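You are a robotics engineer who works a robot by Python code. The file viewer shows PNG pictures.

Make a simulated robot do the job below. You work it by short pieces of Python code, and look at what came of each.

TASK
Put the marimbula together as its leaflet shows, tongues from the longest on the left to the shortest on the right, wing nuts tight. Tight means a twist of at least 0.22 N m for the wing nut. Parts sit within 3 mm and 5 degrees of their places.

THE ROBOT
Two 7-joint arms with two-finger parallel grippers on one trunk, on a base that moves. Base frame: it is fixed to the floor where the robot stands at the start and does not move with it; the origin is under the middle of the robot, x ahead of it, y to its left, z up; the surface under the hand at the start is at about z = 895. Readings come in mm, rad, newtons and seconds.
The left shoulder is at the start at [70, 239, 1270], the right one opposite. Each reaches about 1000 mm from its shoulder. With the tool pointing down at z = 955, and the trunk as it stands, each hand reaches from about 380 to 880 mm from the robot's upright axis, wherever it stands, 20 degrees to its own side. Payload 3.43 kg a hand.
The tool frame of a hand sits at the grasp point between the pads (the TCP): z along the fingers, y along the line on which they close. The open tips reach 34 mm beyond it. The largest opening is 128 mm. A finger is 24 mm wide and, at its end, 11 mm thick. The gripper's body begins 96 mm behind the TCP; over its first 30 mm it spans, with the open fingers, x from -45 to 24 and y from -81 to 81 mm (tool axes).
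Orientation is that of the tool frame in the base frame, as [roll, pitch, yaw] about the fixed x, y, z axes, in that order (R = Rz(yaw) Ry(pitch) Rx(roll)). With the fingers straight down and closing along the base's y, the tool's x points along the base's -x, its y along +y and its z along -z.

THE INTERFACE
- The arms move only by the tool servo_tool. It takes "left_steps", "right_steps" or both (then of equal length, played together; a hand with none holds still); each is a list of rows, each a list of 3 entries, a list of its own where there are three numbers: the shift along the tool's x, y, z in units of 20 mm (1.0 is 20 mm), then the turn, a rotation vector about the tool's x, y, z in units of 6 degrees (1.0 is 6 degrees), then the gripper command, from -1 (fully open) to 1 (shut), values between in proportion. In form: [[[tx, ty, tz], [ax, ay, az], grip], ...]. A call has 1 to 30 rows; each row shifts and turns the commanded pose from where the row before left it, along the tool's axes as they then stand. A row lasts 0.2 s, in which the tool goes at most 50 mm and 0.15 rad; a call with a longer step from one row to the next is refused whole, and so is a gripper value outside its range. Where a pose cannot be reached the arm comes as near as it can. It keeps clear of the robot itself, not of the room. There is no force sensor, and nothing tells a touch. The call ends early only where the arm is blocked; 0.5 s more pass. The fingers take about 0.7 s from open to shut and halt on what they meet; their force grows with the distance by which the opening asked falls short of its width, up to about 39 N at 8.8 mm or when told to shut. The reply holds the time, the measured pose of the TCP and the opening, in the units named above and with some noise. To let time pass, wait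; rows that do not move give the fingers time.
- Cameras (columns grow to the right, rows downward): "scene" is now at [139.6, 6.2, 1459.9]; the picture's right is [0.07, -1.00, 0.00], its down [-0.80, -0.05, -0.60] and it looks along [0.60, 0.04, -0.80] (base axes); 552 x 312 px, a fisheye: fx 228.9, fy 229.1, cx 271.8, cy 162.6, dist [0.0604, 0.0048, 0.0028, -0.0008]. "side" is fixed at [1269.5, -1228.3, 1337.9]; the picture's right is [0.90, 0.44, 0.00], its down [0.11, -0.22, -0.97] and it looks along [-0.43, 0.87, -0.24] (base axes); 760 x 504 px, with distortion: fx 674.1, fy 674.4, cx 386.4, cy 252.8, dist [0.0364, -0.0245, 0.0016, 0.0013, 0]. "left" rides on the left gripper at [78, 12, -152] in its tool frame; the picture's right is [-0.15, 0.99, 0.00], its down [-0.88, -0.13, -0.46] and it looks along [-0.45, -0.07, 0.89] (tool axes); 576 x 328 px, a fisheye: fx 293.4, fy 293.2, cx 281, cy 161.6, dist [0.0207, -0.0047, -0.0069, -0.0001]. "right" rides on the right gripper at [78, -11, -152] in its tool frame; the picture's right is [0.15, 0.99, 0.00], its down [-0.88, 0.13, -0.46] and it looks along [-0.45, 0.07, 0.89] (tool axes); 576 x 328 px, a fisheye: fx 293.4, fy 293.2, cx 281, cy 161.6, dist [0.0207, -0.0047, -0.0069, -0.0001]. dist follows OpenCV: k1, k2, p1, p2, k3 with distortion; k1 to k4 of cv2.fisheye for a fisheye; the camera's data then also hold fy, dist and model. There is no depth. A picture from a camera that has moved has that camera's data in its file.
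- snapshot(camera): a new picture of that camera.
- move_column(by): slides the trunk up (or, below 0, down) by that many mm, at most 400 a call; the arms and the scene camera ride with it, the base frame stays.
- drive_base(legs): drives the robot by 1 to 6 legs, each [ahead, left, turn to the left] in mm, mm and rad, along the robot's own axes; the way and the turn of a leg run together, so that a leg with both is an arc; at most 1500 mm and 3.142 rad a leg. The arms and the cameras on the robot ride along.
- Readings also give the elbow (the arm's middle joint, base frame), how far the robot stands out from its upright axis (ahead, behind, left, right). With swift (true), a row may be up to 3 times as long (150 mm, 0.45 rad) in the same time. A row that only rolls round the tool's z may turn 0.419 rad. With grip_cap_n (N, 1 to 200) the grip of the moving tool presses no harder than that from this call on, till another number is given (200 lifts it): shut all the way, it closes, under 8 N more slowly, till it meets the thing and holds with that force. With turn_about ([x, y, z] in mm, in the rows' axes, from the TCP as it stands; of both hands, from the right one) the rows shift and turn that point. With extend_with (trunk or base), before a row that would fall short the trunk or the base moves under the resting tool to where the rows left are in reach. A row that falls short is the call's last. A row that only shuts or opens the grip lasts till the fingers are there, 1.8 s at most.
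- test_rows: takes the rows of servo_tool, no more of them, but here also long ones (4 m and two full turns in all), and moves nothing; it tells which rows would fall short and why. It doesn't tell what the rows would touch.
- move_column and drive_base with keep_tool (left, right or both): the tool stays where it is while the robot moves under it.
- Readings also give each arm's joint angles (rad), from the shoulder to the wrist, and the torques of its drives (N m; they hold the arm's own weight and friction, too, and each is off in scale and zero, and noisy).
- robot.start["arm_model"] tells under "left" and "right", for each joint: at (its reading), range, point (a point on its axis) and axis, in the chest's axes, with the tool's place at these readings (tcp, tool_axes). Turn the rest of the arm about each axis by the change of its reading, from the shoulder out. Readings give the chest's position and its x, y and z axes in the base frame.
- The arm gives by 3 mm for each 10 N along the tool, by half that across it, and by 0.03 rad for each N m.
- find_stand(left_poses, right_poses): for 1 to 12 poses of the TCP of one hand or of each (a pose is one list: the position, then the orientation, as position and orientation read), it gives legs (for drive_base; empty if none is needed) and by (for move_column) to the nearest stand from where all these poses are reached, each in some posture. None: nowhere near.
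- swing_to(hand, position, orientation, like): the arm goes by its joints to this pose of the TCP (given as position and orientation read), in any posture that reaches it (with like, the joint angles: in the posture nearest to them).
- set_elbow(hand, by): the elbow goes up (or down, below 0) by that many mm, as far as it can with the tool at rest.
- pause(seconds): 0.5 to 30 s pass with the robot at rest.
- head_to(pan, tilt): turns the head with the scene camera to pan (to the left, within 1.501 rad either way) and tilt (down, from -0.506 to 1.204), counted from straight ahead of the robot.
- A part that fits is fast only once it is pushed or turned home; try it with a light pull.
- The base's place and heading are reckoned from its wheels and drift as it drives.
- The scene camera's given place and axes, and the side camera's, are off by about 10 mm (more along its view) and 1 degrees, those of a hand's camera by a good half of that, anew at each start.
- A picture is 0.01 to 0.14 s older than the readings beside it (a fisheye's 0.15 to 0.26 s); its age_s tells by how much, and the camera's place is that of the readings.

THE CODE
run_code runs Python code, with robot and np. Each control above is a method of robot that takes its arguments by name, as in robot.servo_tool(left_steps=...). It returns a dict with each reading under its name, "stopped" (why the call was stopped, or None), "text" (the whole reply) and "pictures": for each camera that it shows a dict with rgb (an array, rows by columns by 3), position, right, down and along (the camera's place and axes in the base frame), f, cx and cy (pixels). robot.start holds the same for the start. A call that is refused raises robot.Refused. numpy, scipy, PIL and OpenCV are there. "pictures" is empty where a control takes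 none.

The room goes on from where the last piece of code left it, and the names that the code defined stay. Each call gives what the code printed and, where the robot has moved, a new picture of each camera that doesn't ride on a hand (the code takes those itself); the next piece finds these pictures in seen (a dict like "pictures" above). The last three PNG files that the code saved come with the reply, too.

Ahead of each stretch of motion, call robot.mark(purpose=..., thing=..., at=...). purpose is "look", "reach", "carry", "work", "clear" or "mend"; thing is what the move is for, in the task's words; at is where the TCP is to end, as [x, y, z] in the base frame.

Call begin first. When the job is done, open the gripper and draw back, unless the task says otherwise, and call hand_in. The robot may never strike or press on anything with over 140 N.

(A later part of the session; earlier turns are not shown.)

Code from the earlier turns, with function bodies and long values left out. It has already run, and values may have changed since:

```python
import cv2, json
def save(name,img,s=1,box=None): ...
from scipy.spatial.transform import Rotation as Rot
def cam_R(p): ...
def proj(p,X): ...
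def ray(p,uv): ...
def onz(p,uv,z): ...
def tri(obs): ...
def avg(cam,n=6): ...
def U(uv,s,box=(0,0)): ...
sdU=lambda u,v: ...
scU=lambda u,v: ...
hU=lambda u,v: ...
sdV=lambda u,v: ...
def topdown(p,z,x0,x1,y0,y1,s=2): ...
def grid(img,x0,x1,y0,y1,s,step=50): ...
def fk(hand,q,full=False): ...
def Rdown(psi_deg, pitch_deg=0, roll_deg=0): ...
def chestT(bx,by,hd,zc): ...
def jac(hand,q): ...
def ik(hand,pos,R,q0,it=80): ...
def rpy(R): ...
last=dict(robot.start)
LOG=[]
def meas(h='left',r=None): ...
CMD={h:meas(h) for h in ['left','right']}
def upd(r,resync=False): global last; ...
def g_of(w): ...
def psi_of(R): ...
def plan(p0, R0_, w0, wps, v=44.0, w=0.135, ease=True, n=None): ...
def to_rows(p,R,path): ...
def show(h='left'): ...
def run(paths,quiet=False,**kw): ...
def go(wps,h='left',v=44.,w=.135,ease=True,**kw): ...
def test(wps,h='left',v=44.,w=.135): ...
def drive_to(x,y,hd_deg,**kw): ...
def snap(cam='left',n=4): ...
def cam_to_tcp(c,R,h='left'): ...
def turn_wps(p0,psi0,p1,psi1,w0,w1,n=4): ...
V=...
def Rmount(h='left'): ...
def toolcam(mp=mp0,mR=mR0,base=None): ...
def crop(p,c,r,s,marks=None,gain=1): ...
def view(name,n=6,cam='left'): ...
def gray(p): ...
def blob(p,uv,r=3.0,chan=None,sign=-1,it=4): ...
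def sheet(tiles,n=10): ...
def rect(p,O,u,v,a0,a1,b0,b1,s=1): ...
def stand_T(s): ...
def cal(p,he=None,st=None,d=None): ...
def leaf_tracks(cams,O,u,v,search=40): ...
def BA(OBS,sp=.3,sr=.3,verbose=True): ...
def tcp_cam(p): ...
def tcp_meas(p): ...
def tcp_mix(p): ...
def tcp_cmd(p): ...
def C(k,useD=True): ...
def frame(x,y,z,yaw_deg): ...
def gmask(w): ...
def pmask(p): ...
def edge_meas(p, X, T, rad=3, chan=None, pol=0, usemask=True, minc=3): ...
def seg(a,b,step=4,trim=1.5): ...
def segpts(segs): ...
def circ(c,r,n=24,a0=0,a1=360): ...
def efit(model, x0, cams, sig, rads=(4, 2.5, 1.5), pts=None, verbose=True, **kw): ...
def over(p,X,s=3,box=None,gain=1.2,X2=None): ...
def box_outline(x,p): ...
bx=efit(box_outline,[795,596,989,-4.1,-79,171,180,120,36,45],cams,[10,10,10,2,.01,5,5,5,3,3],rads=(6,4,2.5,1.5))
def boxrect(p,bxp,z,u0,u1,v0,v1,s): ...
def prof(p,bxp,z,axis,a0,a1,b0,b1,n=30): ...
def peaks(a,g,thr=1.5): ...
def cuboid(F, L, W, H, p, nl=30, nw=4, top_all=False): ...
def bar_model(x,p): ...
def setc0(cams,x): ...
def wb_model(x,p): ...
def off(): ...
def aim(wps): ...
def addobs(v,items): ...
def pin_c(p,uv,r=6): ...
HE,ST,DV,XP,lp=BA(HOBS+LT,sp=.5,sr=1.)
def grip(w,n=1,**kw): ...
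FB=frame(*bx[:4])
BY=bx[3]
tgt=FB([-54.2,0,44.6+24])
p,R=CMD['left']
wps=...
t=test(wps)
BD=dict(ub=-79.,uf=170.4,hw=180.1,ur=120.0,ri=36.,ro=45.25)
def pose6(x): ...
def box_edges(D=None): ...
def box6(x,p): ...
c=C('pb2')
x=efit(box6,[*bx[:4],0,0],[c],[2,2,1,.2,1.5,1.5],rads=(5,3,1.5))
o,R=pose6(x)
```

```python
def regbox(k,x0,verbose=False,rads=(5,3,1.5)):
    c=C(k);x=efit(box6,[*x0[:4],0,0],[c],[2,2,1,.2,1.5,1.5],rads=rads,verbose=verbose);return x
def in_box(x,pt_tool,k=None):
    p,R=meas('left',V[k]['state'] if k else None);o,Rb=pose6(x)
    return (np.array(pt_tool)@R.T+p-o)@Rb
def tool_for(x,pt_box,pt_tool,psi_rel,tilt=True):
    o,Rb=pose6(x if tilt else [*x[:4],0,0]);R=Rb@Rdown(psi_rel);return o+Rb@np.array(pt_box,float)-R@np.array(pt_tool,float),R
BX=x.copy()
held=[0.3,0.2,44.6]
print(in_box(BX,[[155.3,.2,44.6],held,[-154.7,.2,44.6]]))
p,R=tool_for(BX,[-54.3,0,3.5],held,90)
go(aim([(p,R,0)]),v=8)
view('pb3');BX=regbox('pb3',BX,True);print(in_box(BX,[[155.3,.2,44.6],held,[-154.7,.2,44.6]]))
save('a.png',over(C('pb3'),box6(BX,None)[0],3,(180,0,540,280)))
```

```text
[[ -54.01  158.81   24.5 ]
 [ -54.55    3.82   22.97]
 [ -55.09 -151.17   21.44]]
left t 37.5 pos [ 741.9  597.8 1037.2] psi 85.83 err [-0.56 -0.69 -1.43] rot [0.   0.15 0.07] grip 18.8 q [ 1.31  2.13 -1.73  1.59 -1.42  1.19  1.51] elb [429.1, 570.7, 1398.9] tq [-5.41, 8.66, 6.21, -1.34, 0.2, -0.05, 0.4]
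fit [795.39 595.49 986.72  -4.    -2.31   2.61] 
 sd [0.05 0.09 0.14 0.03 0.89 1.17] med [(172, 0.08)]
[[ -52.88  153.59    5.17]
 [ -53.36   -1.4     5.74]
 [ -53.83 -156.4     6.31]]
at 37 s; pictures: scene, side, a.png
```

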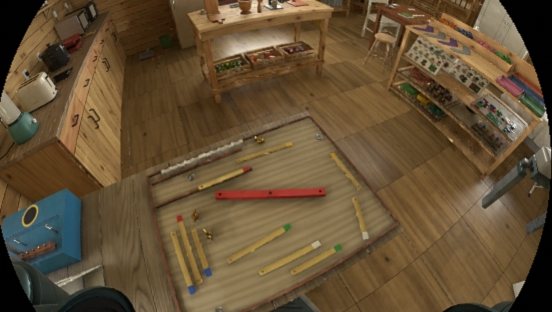

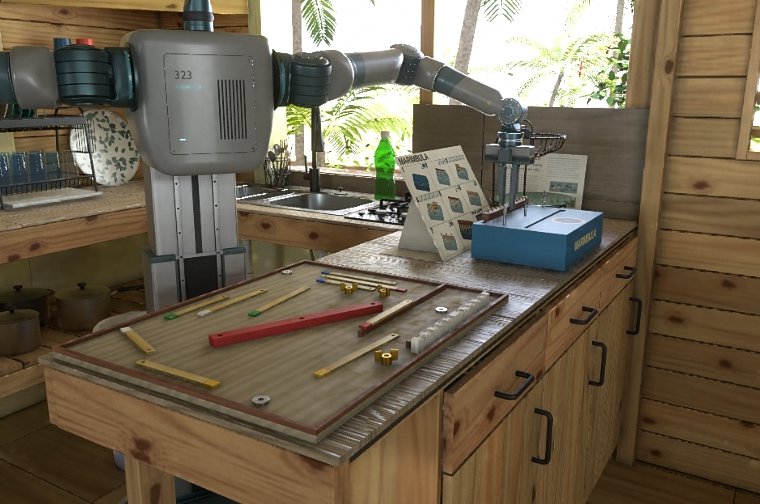

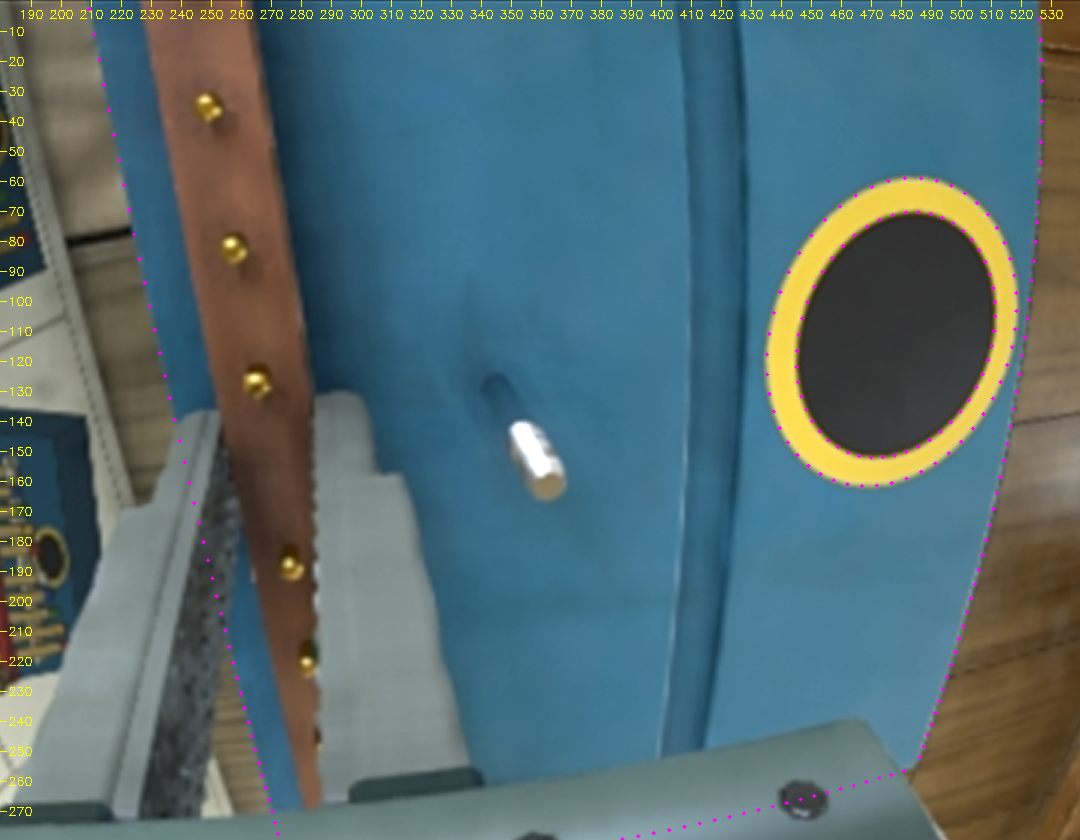

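```python
for fn in [tcp_meas,tcp_cam,tcp_cmd]:
    tcp_of=fn;print(fn.__name__)
    for k in ['pb2','pb3']: print(k,efit(box6,[*bx[:4],0,0],[C(k)],[5,5,5,1,10,10],rads=(5,3,1.5),verbose=False))
tcp_of=tcp_meas
for k in ['pb0','pb1','pb2','pb3']:
    st=V[k]['state'];Rc=np.array(st['chest axes']).T;pf,Rf=fk('left',st['left_joint angles']);pc,Rcm=V[k]['cmd']
    rv=lambda A:Rot.from_matrix(A@Rcm.T).as_rotvec()*1000
    print(k,'meas',tcp_meas(V[k])[0]-pc,rv(tcp_meas(V[k])[1]),'cam',tcp_cam(V[k])[0]-pc,rv(tcp_cam(V[k])[1]),'fk',Rc@pf+np.array(st['chest position'])-pc,rv(Rc@Rf))
print([(np.array(l['right_position']),l['right_orientation']) for l in LOG[-4:]])
```

```text
tcp_meas
pb2 [796.71 594.87 988.14  -4.49  -3.38   2.39]
pb3 [795.41 595.48 986.78  -4.    -2.75   3.3 ]
tcp_cam
pb2 [795.93 594.58 987.93  -4.51  -4.25   0.11]
pb3 [796.93 596.16 985.9   -4.19  -0.8    3.54]
tcp_cmd
pb2 [797.01 594.41 990.73  -4.25  -6.38  -1.17]
pb3 [796.09 596.1  988.34  -4.06  -2.65   0.76]
pb0 meas [-2.2 -0.8 -2.2] [ 2.18 -2.01 -0.69] cam [-4.57  2.   -2.2 ] [ 3.84 -0.75 -2.87] fk [-7.64  1.28  2.77] [ 1.48 -5.81 -2.33]
pb1 meas [-1.8 -0.5 -0.9] [-0.99  4.   -0.7 ] cam [-3.05  0.72 -1.53] [-2.88  2.43 -3.48] fk [-7.44  1.46  3.16] [-2.45 -0.49 -1.24]
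pb2 meas [-0.04  0.47 -2.39] [ 3.28  3.35 -4.25] cam [-0.96  0.27 -2.73] [ 2.19  1.1  -4.62] fk [-3.84  1.81  0.41] [ 1.22 -3.04 -3.92]
pb3 meas [-0.56 -0.69 -1.43] [0.08 2.54 1.21] cam [ 0.98  0.05 -2.31] [ 2.11  2.61 -2.11] fk [-3.32  1.25  1.74] [-0.66 -1.26  1.14]
[(array([ 148.9, -581.2, 1211.1]), [-3.141, -0.003, 2.013]), (array([ 148.9, -581.2, 1211.1]), [-3.141, -0.003, 2.013]), (array([ 150.8, -579.7, 1211.9]), [-3.139, -0.002, 2.013]), (array([ 150.9, -579.7, 1211.9]), [-3.139, -0.002, 2.013])]
at 37 s; pictures: none, as the robot has not moved
```

```python
def rel_target(x,pt_box,pt_tool,psi_rel,k=None,tilt=False):
    # commanded pose that moves the tool by what the picture asks for
    p,R=tool_for(x,pt_box,pt_tool,psi_rel);pm,Rm=meas('left',V[k]['state'] if k else None);pc,Rc=CMD['left']
    rv=Rot.from_matrix(R@Rm.T).as_rotvec()
    if not tilt: rv[:2]=0
    dR=Rot.from_rotvec(rv).as_matrix();o,Rb=pose6(x)
    p=o+Rb@np.array(pt_box,float)-dR@Rm@np.array(pt_tool,float)
    return pc+(p-pm),dR@Rc
ends=[[155.3,.2,44.6],held,[-154.7,.2,44.6]]
p1,R1=rel_target(BX,[-54.3,0,3],held,90);p2,R2=rel_target(BX,[-54.3,0,-4],held,90)
run({'left':[(p1,R1,0),(p1+(p2-p1)*.3,R1,0),(p1+(p2-p1)*.65,R1,0),(p2,R2,0)]})
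view('pb4');BX=regbox('pb4',BX,True);print(in_box(BX,ends))
save('a.png',over(C('pb4'),None,3,(180,0,540,280)))
save('b.png',avg('side',3)['rgb'],8,(460,180,610,250))
```

```text
left t 38.6 pos [ 742.1  600.5 1029.1] psi 85.77 err [0.51 0.56 0.21] rot [ 0.17  0.01 -0.16] grip 18.8 q [ 1.31  2.12 -1.76  1.58 -1.42  1.16  1.5 ] elb [432.2, 572.3, 1395.2] tq [-4.99, 8.56, 6.78, -1.75, 0.03, -0.24, 0.55]
fit [796.54 596.06 988.18  -4.36  -0.19  -0.8 ] 
 sd [0.05 0.09 0.12 0.03 0.73 0.91] med [(171, 0.06)]
[[ -54.71  155.46   -4.07]
 [ -54.35    0.46   -3.63]
 [ -54.   -154.54   -3.2 ]]
at 39 s; pictures: scene, side, a.png, b.png
```

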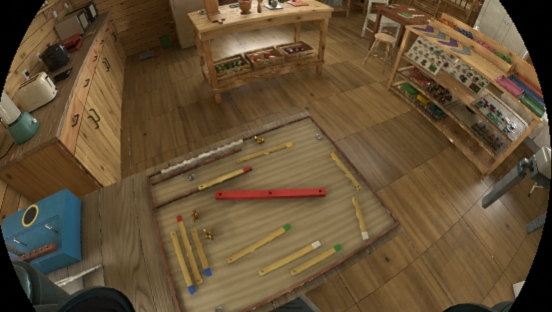

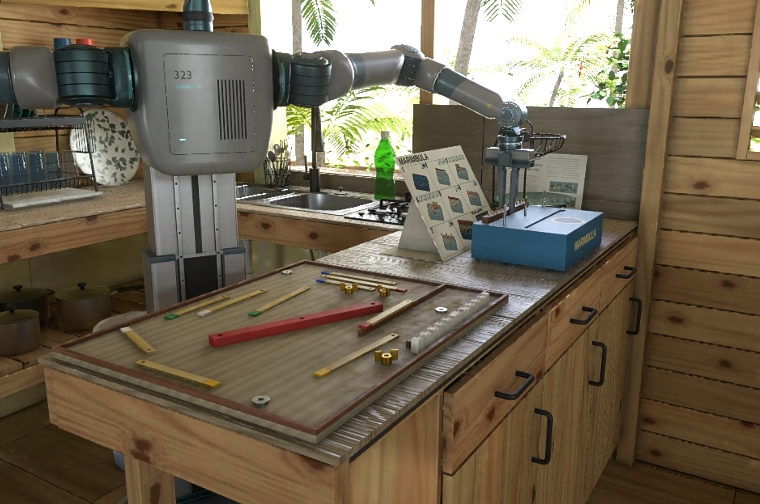

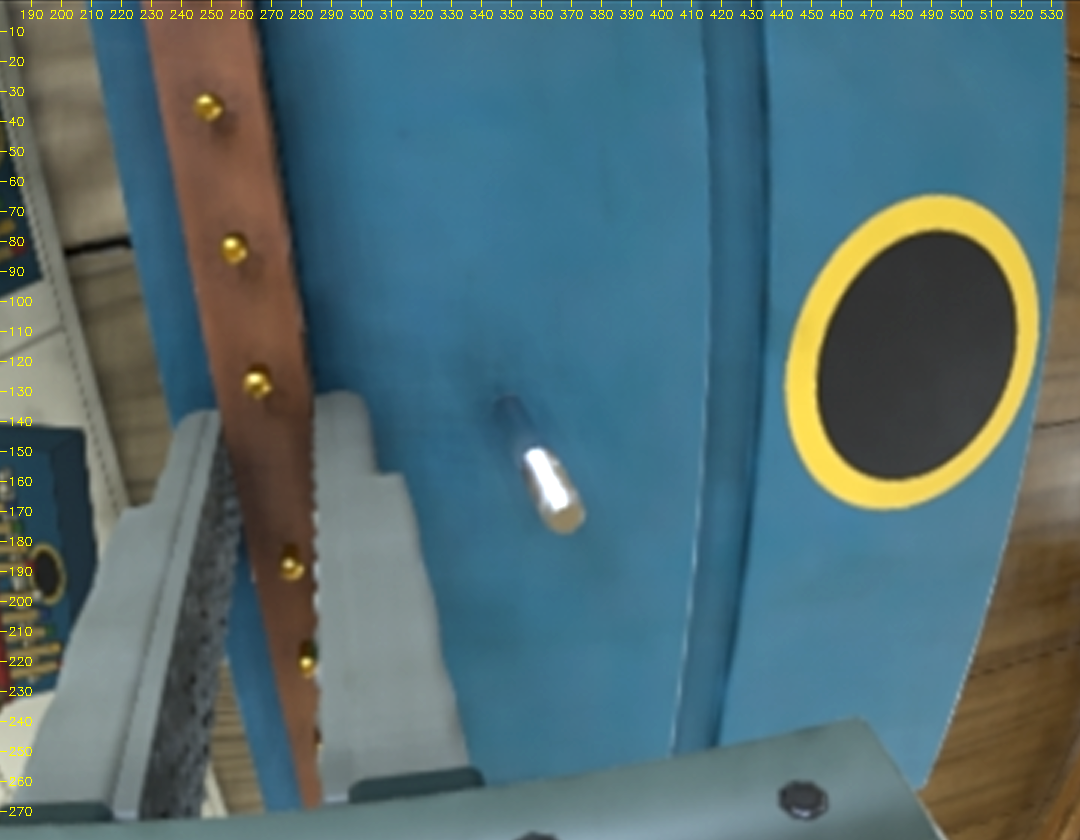

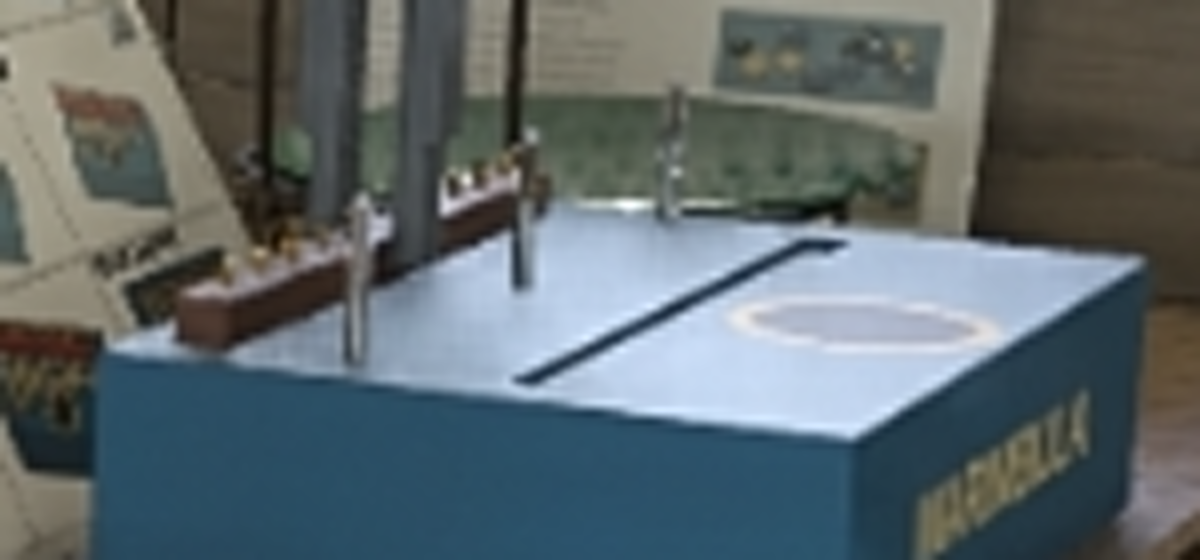

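```python
robot.mark(purpose='work',thing='bridge with pins',at=[742,600,1026])
p,R=CMD['left']
run({'left':[(p-[0,0,d],R,0) for d in (2.5,5,7,8)]})
view('pb5');BX=regbox('pb5',BX,True);print(in_box(BX,ends))
def heldpins(k):
    tc=toolcam(HE['p'],HE['R'],V[k])
    return np.array([onz(tc,pin_c(tc,uv),17.9)[:2] for uv in [hU(622,88),hU(644,207),hU(664,319),hU(692,471),hU(706,550)]]).T
print(heldpins('pb4'),'\n',heldpins('pb5'))
save('b.png',avg('side',3)['rgb'],8,(460,180,610,250))
```

```text
left t 39.6 pos [ 742.7  599.9 1028.3] psi 85.83 err [ 1.11 -0.04  7.41] rot [ 0.27 -0.11 -0.1 ] grip 18.8 q [ 1.31  2.12 -1.77  1.58 -1.42  1.15  1.5 ] elb [432.1, 571.8, 1393.9] tq [-5.48, 4.09, 0.65, -0.51, 0.21, -0.22, 0.56]
fit [797.16 595.49 989.22  -4.38  -3.83  -0.12] 
 sd [0.05 0.09 0.11 0.03 0.82 0.87] med [(171, 0.06)]
[[ -54.86  155.51   -5.08]
 [ -54.28    0.51   -5.52]
 [ -53.71 -154.49   -5.95]]
[[ 78.71  50.83  22.63 -22.19 -49.16]
 [  0.     0.06   0.1    0.48   0.03]] 
 [[ 78.58  50.58  22.67 -22.08 -49.35]
 [  0.18   0.26   0.18   0.49   0.  ]]
at 40 s; pictures: scene, side, b.png
```

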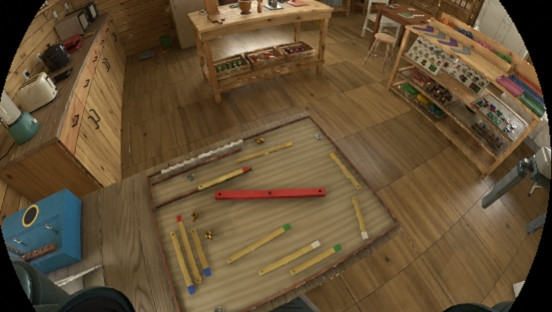

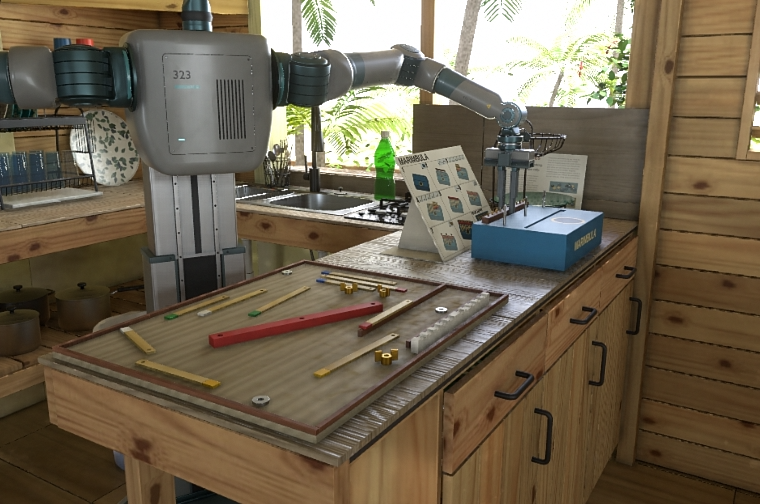

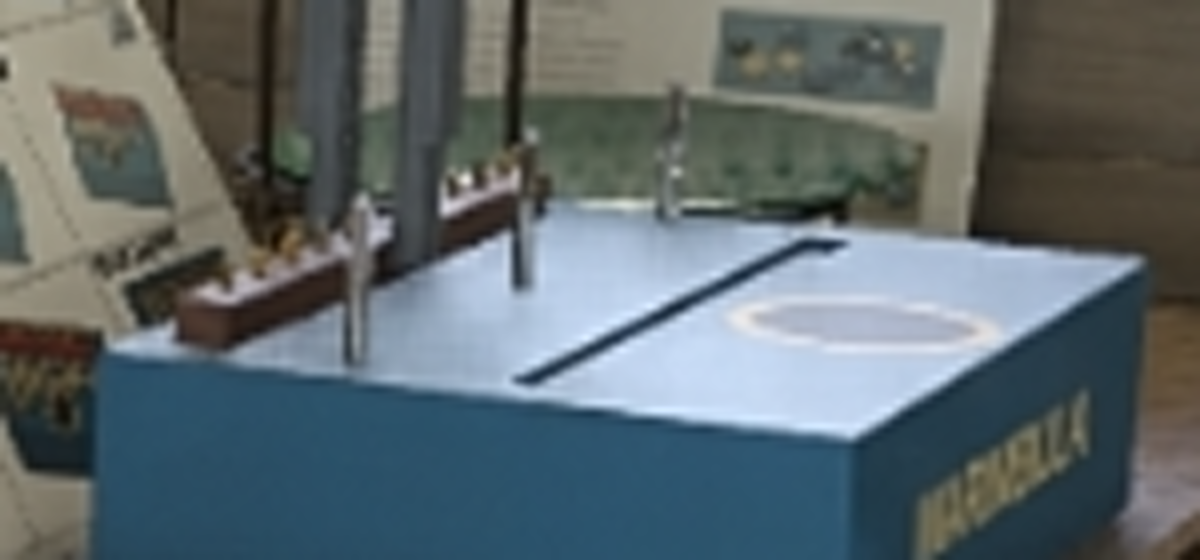

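```python
def wrench(st,st0):
    q=st['left_joint angles'];pos,R,pts=fk('left',q,True);Rc=np.array(st['chest axes']).T
    J=np.array([np.r_[Rc@np.cross(a,pos-p)/1000,Rc@a] for p,a in pts]).T
    dt=np.array(st['left_joint torques'])-np.array(st0['left_joint torques'])
    sg=np.array([.6,.9,.3,.3,.08,.08,.06]);A=J.T/sg[:,None];pri=np.diag([1/50,1/50,1/50,1/.5,1/.5,1/.5])
    return np.linalg.lstsq(np.vstack([A,pri]),np.r_[dt/sg,np.zeros(6)],rcond=None)[0]
print('press',wrench(V['pb5']['state'],V['pb4']['state']))
p,R=CMD['left']
run({'left':[(p+[0,0,d],R,0) for d in (3,6,8,8.6)]})
view('pb6');BX=regbox('pb6',BX,True);print(in_box(BX,ends));print('pull',wrench(last,V['pb4']['state']));print(heldpins('pb6'))
```

```text
press [  1.81  -0.51 -19.18  -0.08   0.4    0.01]
left t 40.5 pos [ 743.1  599.9 1028.4] psi 85.77 err [ 1.51 -0.04 -1.09] rot [ 0.29  0.12 -0.16] grip 18.8 q [ 1.3   2.12 -1.76  1.58 -1.42  1.16  1.51] elb [431.3, 567.9, 1395.5] tq [-5.43, 9.5, 8.02, -0.92, 0.06, -0.38, 0.37]
fit [797.34 595.46 989.29  -4.45  -2.83   0.05] 
 sd [0.05 0.09 0.11 0.03 0.82 0.86] med [(171, 0.06)]
[[ -54.84  155.49   -5.21]
 [ -54.25    0.5    -5.49]
 [ -53.65 -154.5    -5.77]]
pull [-1.52 -1.96  3.52  0.34 -0.47 -0.18]
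[[ 78.54  50.51  22.79 -22.04 -49.06]
 [  0.26   0.34   0.08   0.48   0.08]]
at 41 s; pictures: scene, side
```

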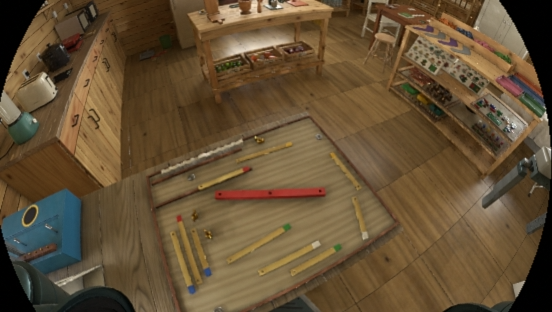

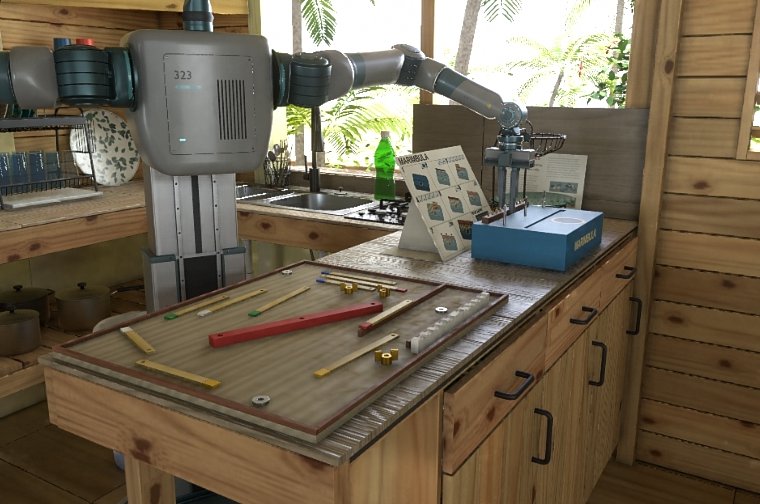

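```python
p,R=CMD['left']
run({'left':[(p+[0,0,d],R,0) for d in (1,1.6)]})
view('pb7');BX=regbox('pb7',BX,True);print(in_box(BX,ends));print('pull',wrench(last,V['pb4']['state']));print(heldpins('pb7'))
```

```text
left t 41.1 pos [ 741.2  599.2 1030. ] psi 85.83 err [-0.39 -0.74 -1.09] rot [ 0.06  0.14 -0.11] grip 18.8 q [ 1.3   2.13 -1.76  1.58 -1.42  1.16  1.5 ] elb [431.2, 569.4, 1396.0] tq [-5.68, 9.38, 7.91, -2.22, -0.01, -0.11, 0.4]
fit [795.3  594.59 990.    -4.34  -2.8    0.32] 
 sd [0.05 0.09 0.11 0.03 0.84 0.88] med [(171, 0.07)]
[[ -54.57  155.59   -4.96]
 [ -54.12    0.59   -4.62]
 [ -53.67 -154.41   -4.28]]
pull [-0.53  0.97  4.02 -0.22  0.01 -0.14]
[[ 78.47  50.82  22.67 -22.23 -48.74]
 [  0.26   0.09  -0.02   0.67   0.56]]
at 41 s; pictures: scene, side
```

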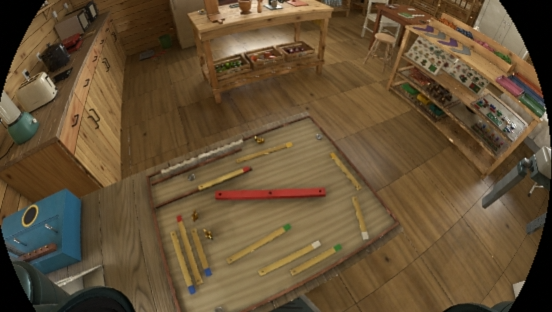

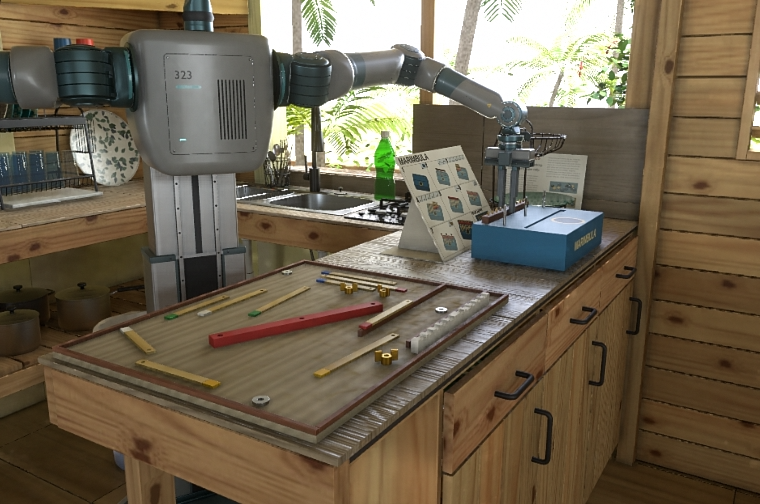

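```python
p,R=CMD['left']
run({'left':[(p-[0,0,d],R,0) for d in (3,7,11,14.5,17,17.5)]})
view('pb8');BX=regbox('pb8',BX,True);print(in_box(BX,ends));print('press',wrench(last,V['pb4']['state']));print(heldpins('pb8'))
```

```text
left t 42.7 pos [ 741.7  598.7 1024.3] psi 85.77 err [ 0.11 -1.24 10.71] rot [ 0.49 -0.25 -0.16] grip 19.3 q [ 1.32  2.12 -1.78  1.58 -1.43  1.15  1.51] elb [434.6, 572.0, 1393.7] tq [-5.21, 1.95, -3.57, 1.03, 0.66, 0.29, 0.39]
fit [796.01 594.75 987.39  -4.51  -3.11   2.4 ] 
 sd [0.05 0.1  0.14 0.04 0.84 1.07] med [(170, 0.06)]
[[ -54.74  155.12   -6.87]
 [ -53.98    0.13   -7.82]
 [ -53.23 -154.87   -8.76]]
press [  0.77  -2.31 -30.19  -0.21   0.62  -0.16]
[[ 79.03  50.66  21.95 -23.17 -51.62]
 [  0.27   0.1   -0.17  -0.03   0.3 ]]
at 43 s; pictures: scene, side
```

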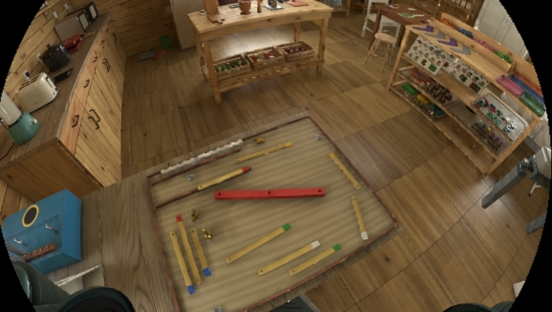

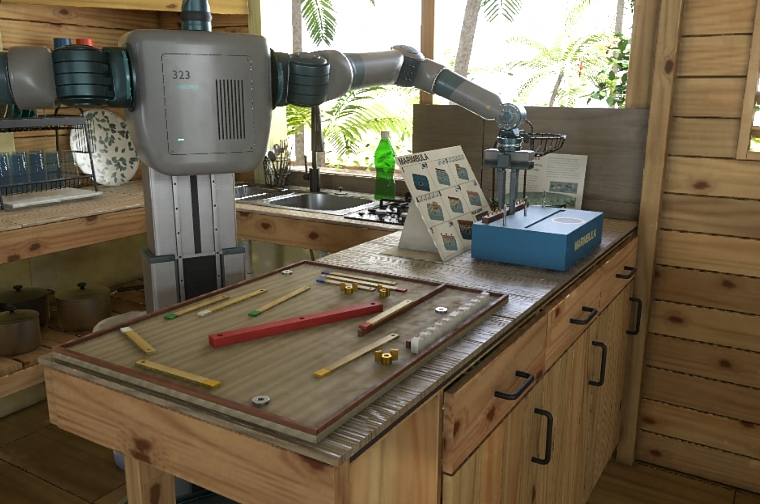

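```python
p,R=CMD['left']
run({'left':[(p+[0,0,d],R,0) for d in (4,9,13,15.5,16.2)]})
view('pb9');BX=regbox('pb9',BX,True);print(in_box(BX,ends));print('pull',wrench(last,V['pb4']['state']));print(heldpins('pb9'))
```

```text
left t 44.0 pos [ 742.   600.3 1030. ] psi 85.77 err [0.41 0.36 0.21] rot [-0.23  0.09 -0.16] grip 18.8 q [ 1.31  2.13 -1.76  1.58 -1.42  1.16  1.5 ] elb [430.8, 569.1, 1394.4] tq [-5.95, 10.23, 7.6, -2.09, -0.37, -0.05, 0.51]
fit [796.27 595.78 990.96  -4.48  -2.57   0.25] 
 sd [0.05 0.09 0.11 0.03 0.81 0.86] med [(171, 0.06)]
[[ -54.92  155.13   -6.72]
 [ -54.23    0.14   -5.57]
 [ -53.55 -154.86   -4.42]]
pull [-1.65  0.44  3.76  0.32 -0.18 -0.04]
[[ 78.65  50.49  22.03 -23.4  -51.82]
 [  0.05  -0.11  -0.51  -0.38  -0.51]]
at 44 s; pictures: scene, side
```

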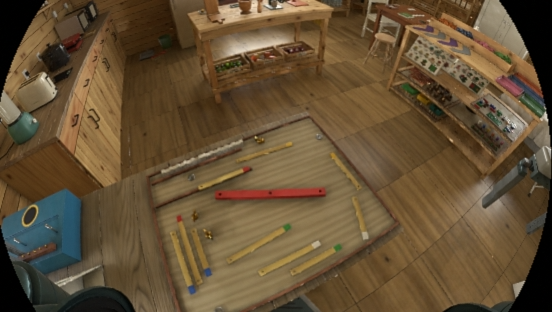

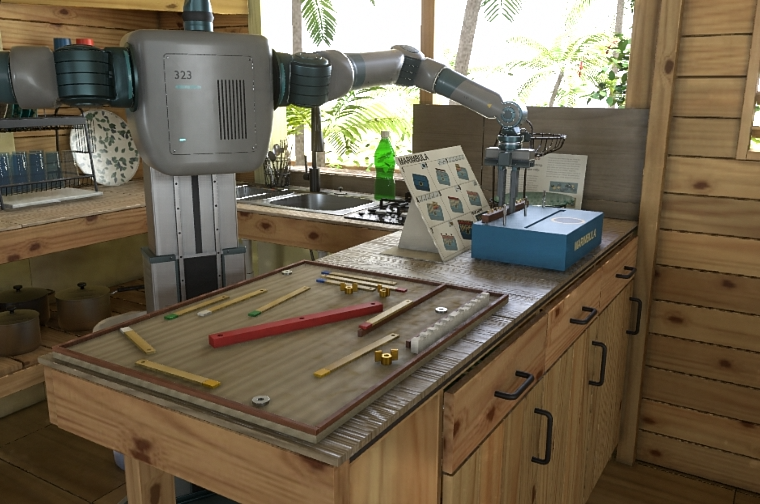

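```python
robot.mark(purpose='carry',thing='bridge with pins',at=[742,600,1026])
p,R=CMD['left']
run({'left':[(p-[0,0,2.5],R,0),(p-[0,0,5],R,0),(p-[0,0,5.8],R,0)]},quiet=True)
robot.mark(purpose='clear',thing='bridge with pins',at=[742,600,1026])
grip(36,2)
view('pb10');BX=regbox('pb10',BX,True);c=C('pb10')
save('a.png',boxrect(c,BX,13.7,-90,20,-130,100,6))
print('back',peaks(*prof(c,BX,13.2,0,-70,-38,30,70),5),peaks(*prof(c,BX,13.2,0,-70,-38,-120,-60),5))
p,R=CMD['left']
wpsW=[(p+[0,0,50],R,36),((800,400,1110),Rdown(86),36),((860,-60,1050),Rdown(86),32),((860.8,-113,990),Rdown(86.1),30),((860.8,-113,954),Rdown(86.1),30)]
test(wpsW)
```

```text
left t 45.6 pos [ 739.9  600.8 1024.6] psi 85.60 err [-1.69  0.86  0.61] rot [-0.18 -0.08 -0.33] grip 36.1 q [ 1.31  2.13 -1.78  1.58 -1.42  1.15  1.5 ] elb [430.3, 570.8, 1396.9] tq [-5.2, 6.9, 5.63, -2.61, 0.08, -0.04, 0.4]
fit [796.67 596.1  989.19  -4.45  -2.74   1.4 ] 
 sd [0.05 0.09 0.12 0.03 0.79 0.95] med [(177, 0.06)]
back [(-65.5, 16.5), (-44.75, -29.4), (-43.25, 10.6), (-42.25, 10.7)] [(-55.5, -5.2), (-46.5, 5.3), (-44.75, -25.8), (-42.75, 7.3), (-40.0, 28.2)]
22 every row is in reach
at 46 s; pictures: scene, side, a.png
```

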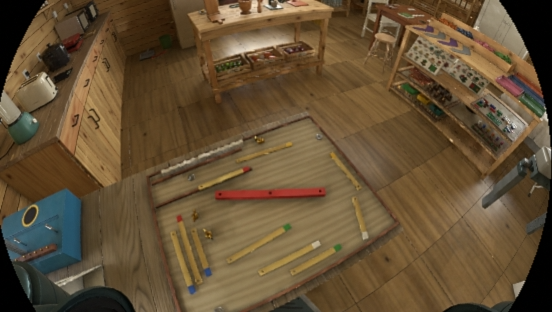

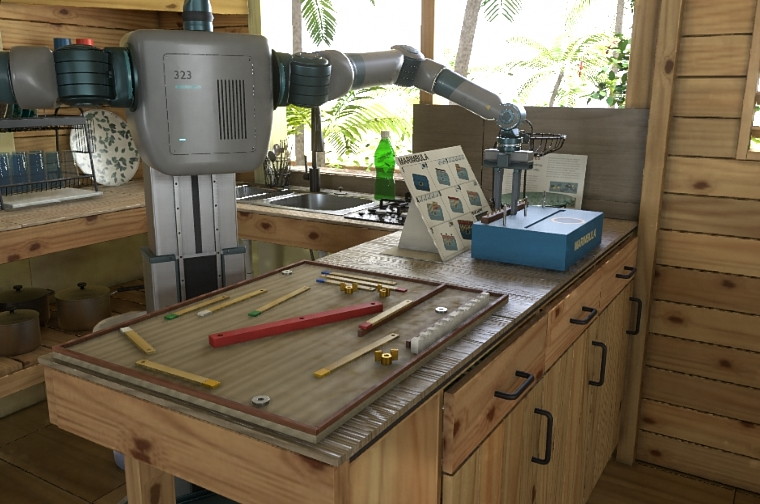

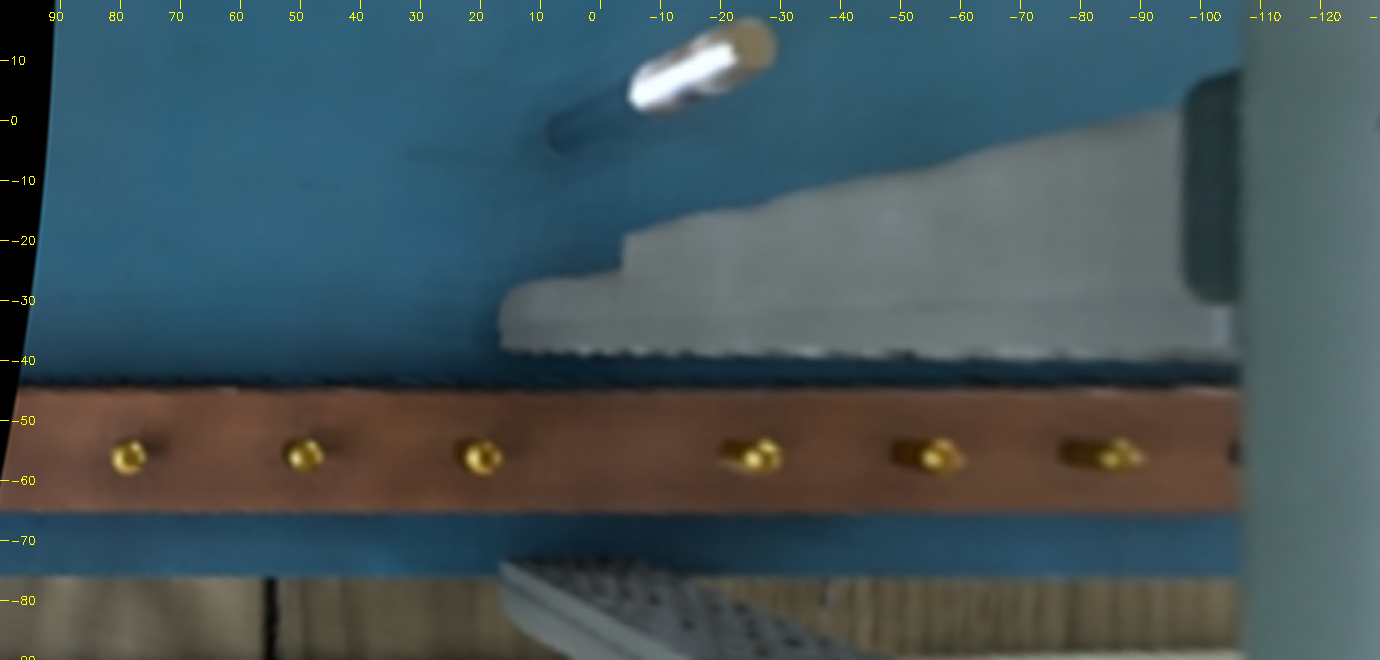

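```python
OFF=np.array([-.8,0,0])   # usual reading minus command
def W(p,R,w): return (np.array(p,float)-OFF,R,w)
robot.mark(purpose='reach',thing='notched bridge',at=[861,-113,954])
p,R=CMD['left']
wps=[(p+[0,0,55],R,36),W((800,400,1110),Rdown(86),36),W((860,-50,1050),Rdown(86),32),W((860.8,-113,985),Rdown(86.1),30)]
go(wps);save('a.png',view('wb0')['rgb'],2.5)
c=C('wb0');save('b.png',boxrect(c,[860.8,-113.1,927,-3.9],0,-40,40,-120,110,6))
```

```text
left t 51.1 pos [ 858.6 -111.4  987.5] psi 85.89 err [-3.   1.6  2.5] rot [-0.02 -0.26 -0.21] grip 30.4 q [ 1.19  0.82 -1.34  1.7  -1.84  1.55  2.95] elb [784.7, 216.9, 1239.4] tq [22.97, 5.9, 7.91, 0.53, 0.08, -0.13, 0.32]
at 51 s; pictures: scene, side, a.png, b.png
```

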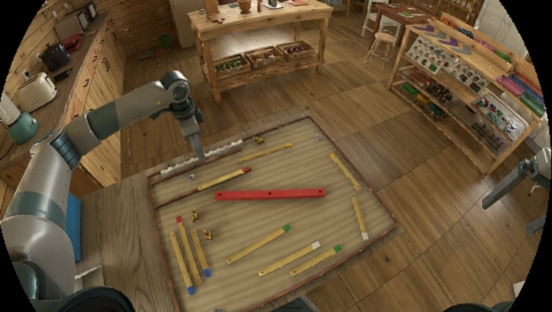

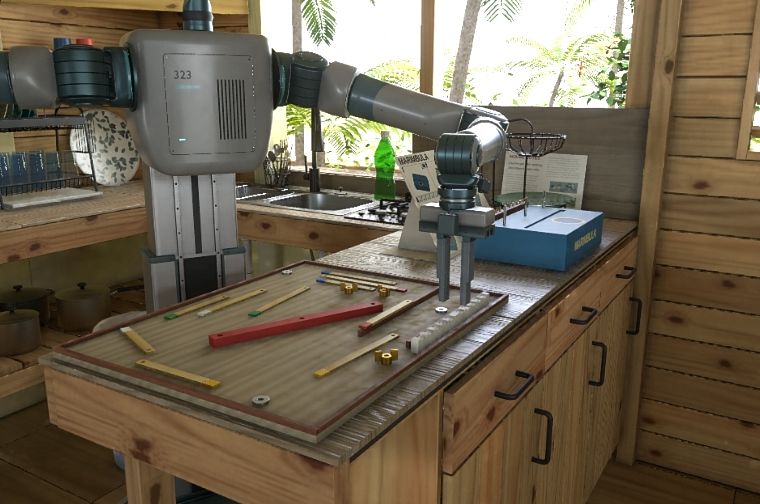

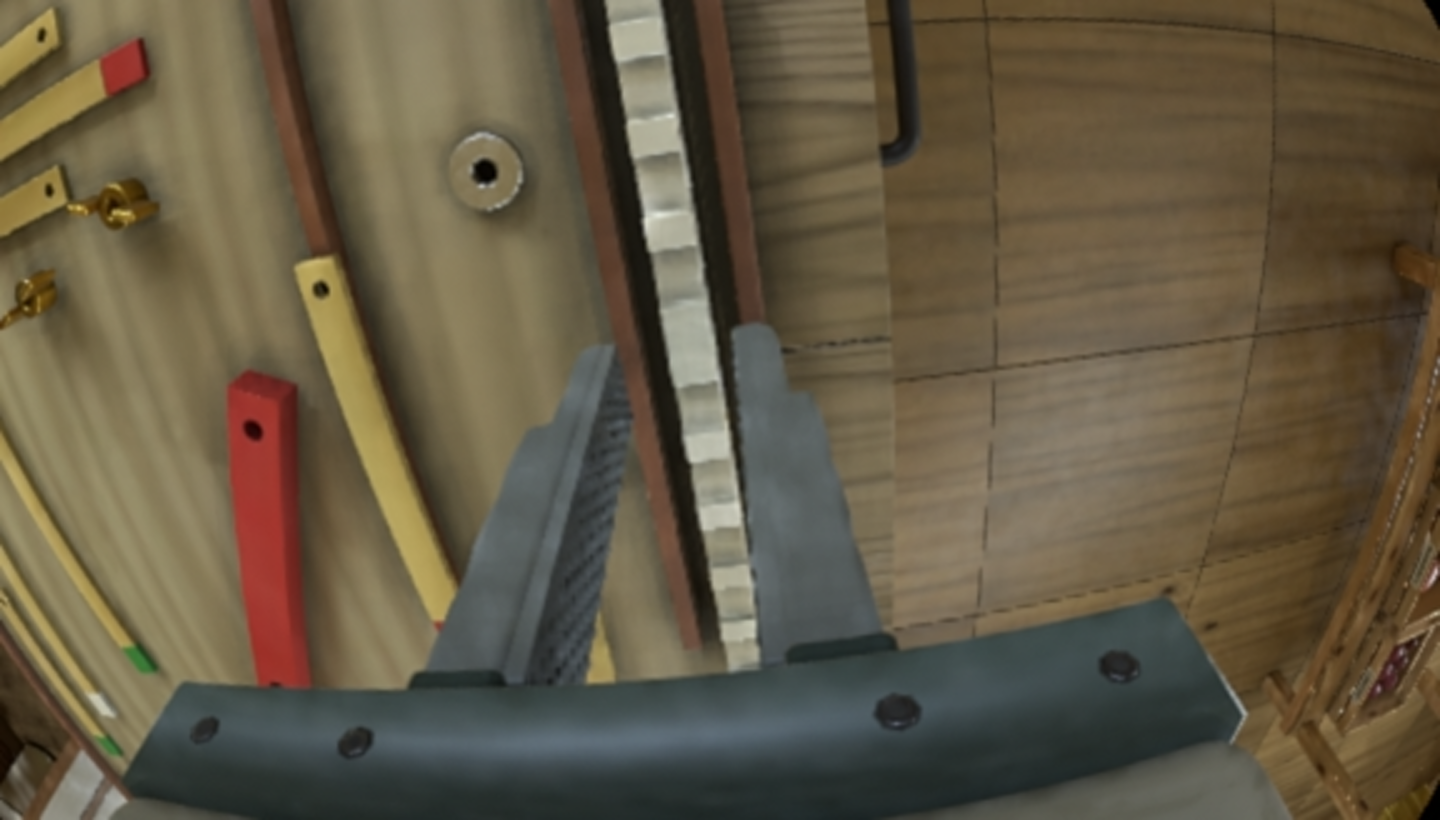

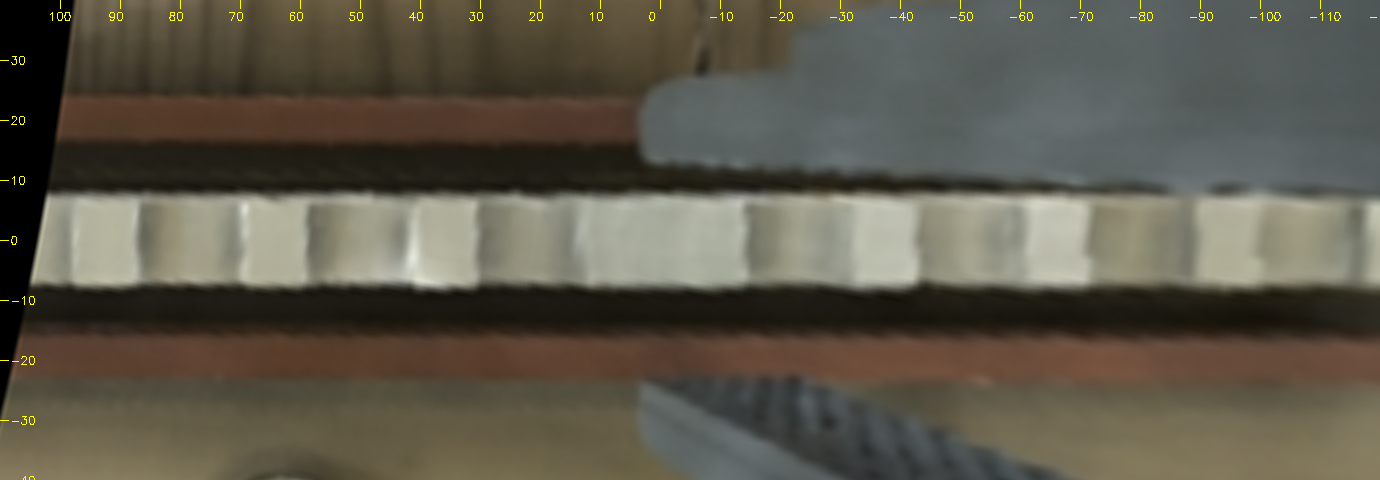

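```python
def relmove(p_want,psi_want=None,k=None):
    pm,Rm=meas('left',V[k]['state'] if k else None);pc,Rc=V[k]['cmd'] if k else CMD['left']
    d=0 if psi_want is None else (psi_want-psi_of(Rm)+180)%360-180
    return pc+(np.array(p_want,float)-pm),Rot.from_euler('z',d,degrees=True).as_matrix()@Rc
p,R=relmove([861.0,-112.6,955],86.1)
go([(p+[0,0,14],R,28),(p,R,26)],v=12,quiet=True)
grip(0,2)
save('a.png',view('wb1')['rgb'],2.5)
tc=toolcam(HE['p'],HE['R'],V['wb1'])
def toolrect(k,z,x0,x1,y0,y1,s):
    tc=toolcam(HE['p'],HE['R'],V[k]);o=rect(tc,np.array([0,0,z]),np.array([-1.,0,0]),np.array([0,1.,0]),-x1,-x0,y0,y1,s)
    for u in range(int(np.ceil(y0/10))*10,int(y1),10):
        r=int(round((y1-u)*s));cv2.line(o,(0,r),(8,r),(255,255,0),1);cv2.putText(o,str(u),(10,r+4),0,.38,(255,255,0),1)
    for v in range(int(np.ceil(x0/10))*10,int(x1),10):
        c=int(round((x1-v)*s));cv2.line(o,(c,0),(c,8),(255,255,0),1);cv2.putText(o,str(v),(c-12,20),0,.38,(255,255,0),1)
    return o
save('b.png',toolrect('wb1',24.7,-110,100,-30,30,7))
print(peaks(*prof(tc,[0,0,24.7,0],0,0,-80,92,-4,2),4))
```

```text
left t 53.3 pos [ 862.3 -115.8  953. ] psi 86.34 err [-1.7 -1.6  0.5] rot [ 0.1  -0.16  0.03] grip 13.3 q [ 1.15  0.79 -1.35  1.65 -1.88  1.5   2.94] elb [781.3, 214.1, 1225.6] tq [22.35, 6.39, 6.66, 1.68, -0.01, 0.26, 0.46]
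[(-30.0, -37.6), (-27.75, 12.6), (-22.75, 5.3), (-16.75, -4.0), (-12.5, 9.5), (-11.0, -6.0), (-0.25, -4.3), (2.75, 5.4), (6.75, 4.2), (13.25, 12.7), (14.75, -11.0), (15.5, 4.8), (16.5, -10.0), (26.5, -6.7), (27.75, -6.9), (31.0, -8.5), (32.25, 49.2), (41.5, 9.4), (43.75, -25.3), (48.0, 8.9), (52.0, -4.8), (53.25, -4.7), (55.25, -14.6), (57.5, -6.6), (59.0, -4.6), (60.5, 56.2), (69.75, 9.8), (71.5, -35.6), (74.25, 7.9), (82.25, -8.7), (83.25, -9.1), (84.75, -10.2), (88.25, 53.2)]
at 53 s; pictures: scene, side, a.png, b.png
```

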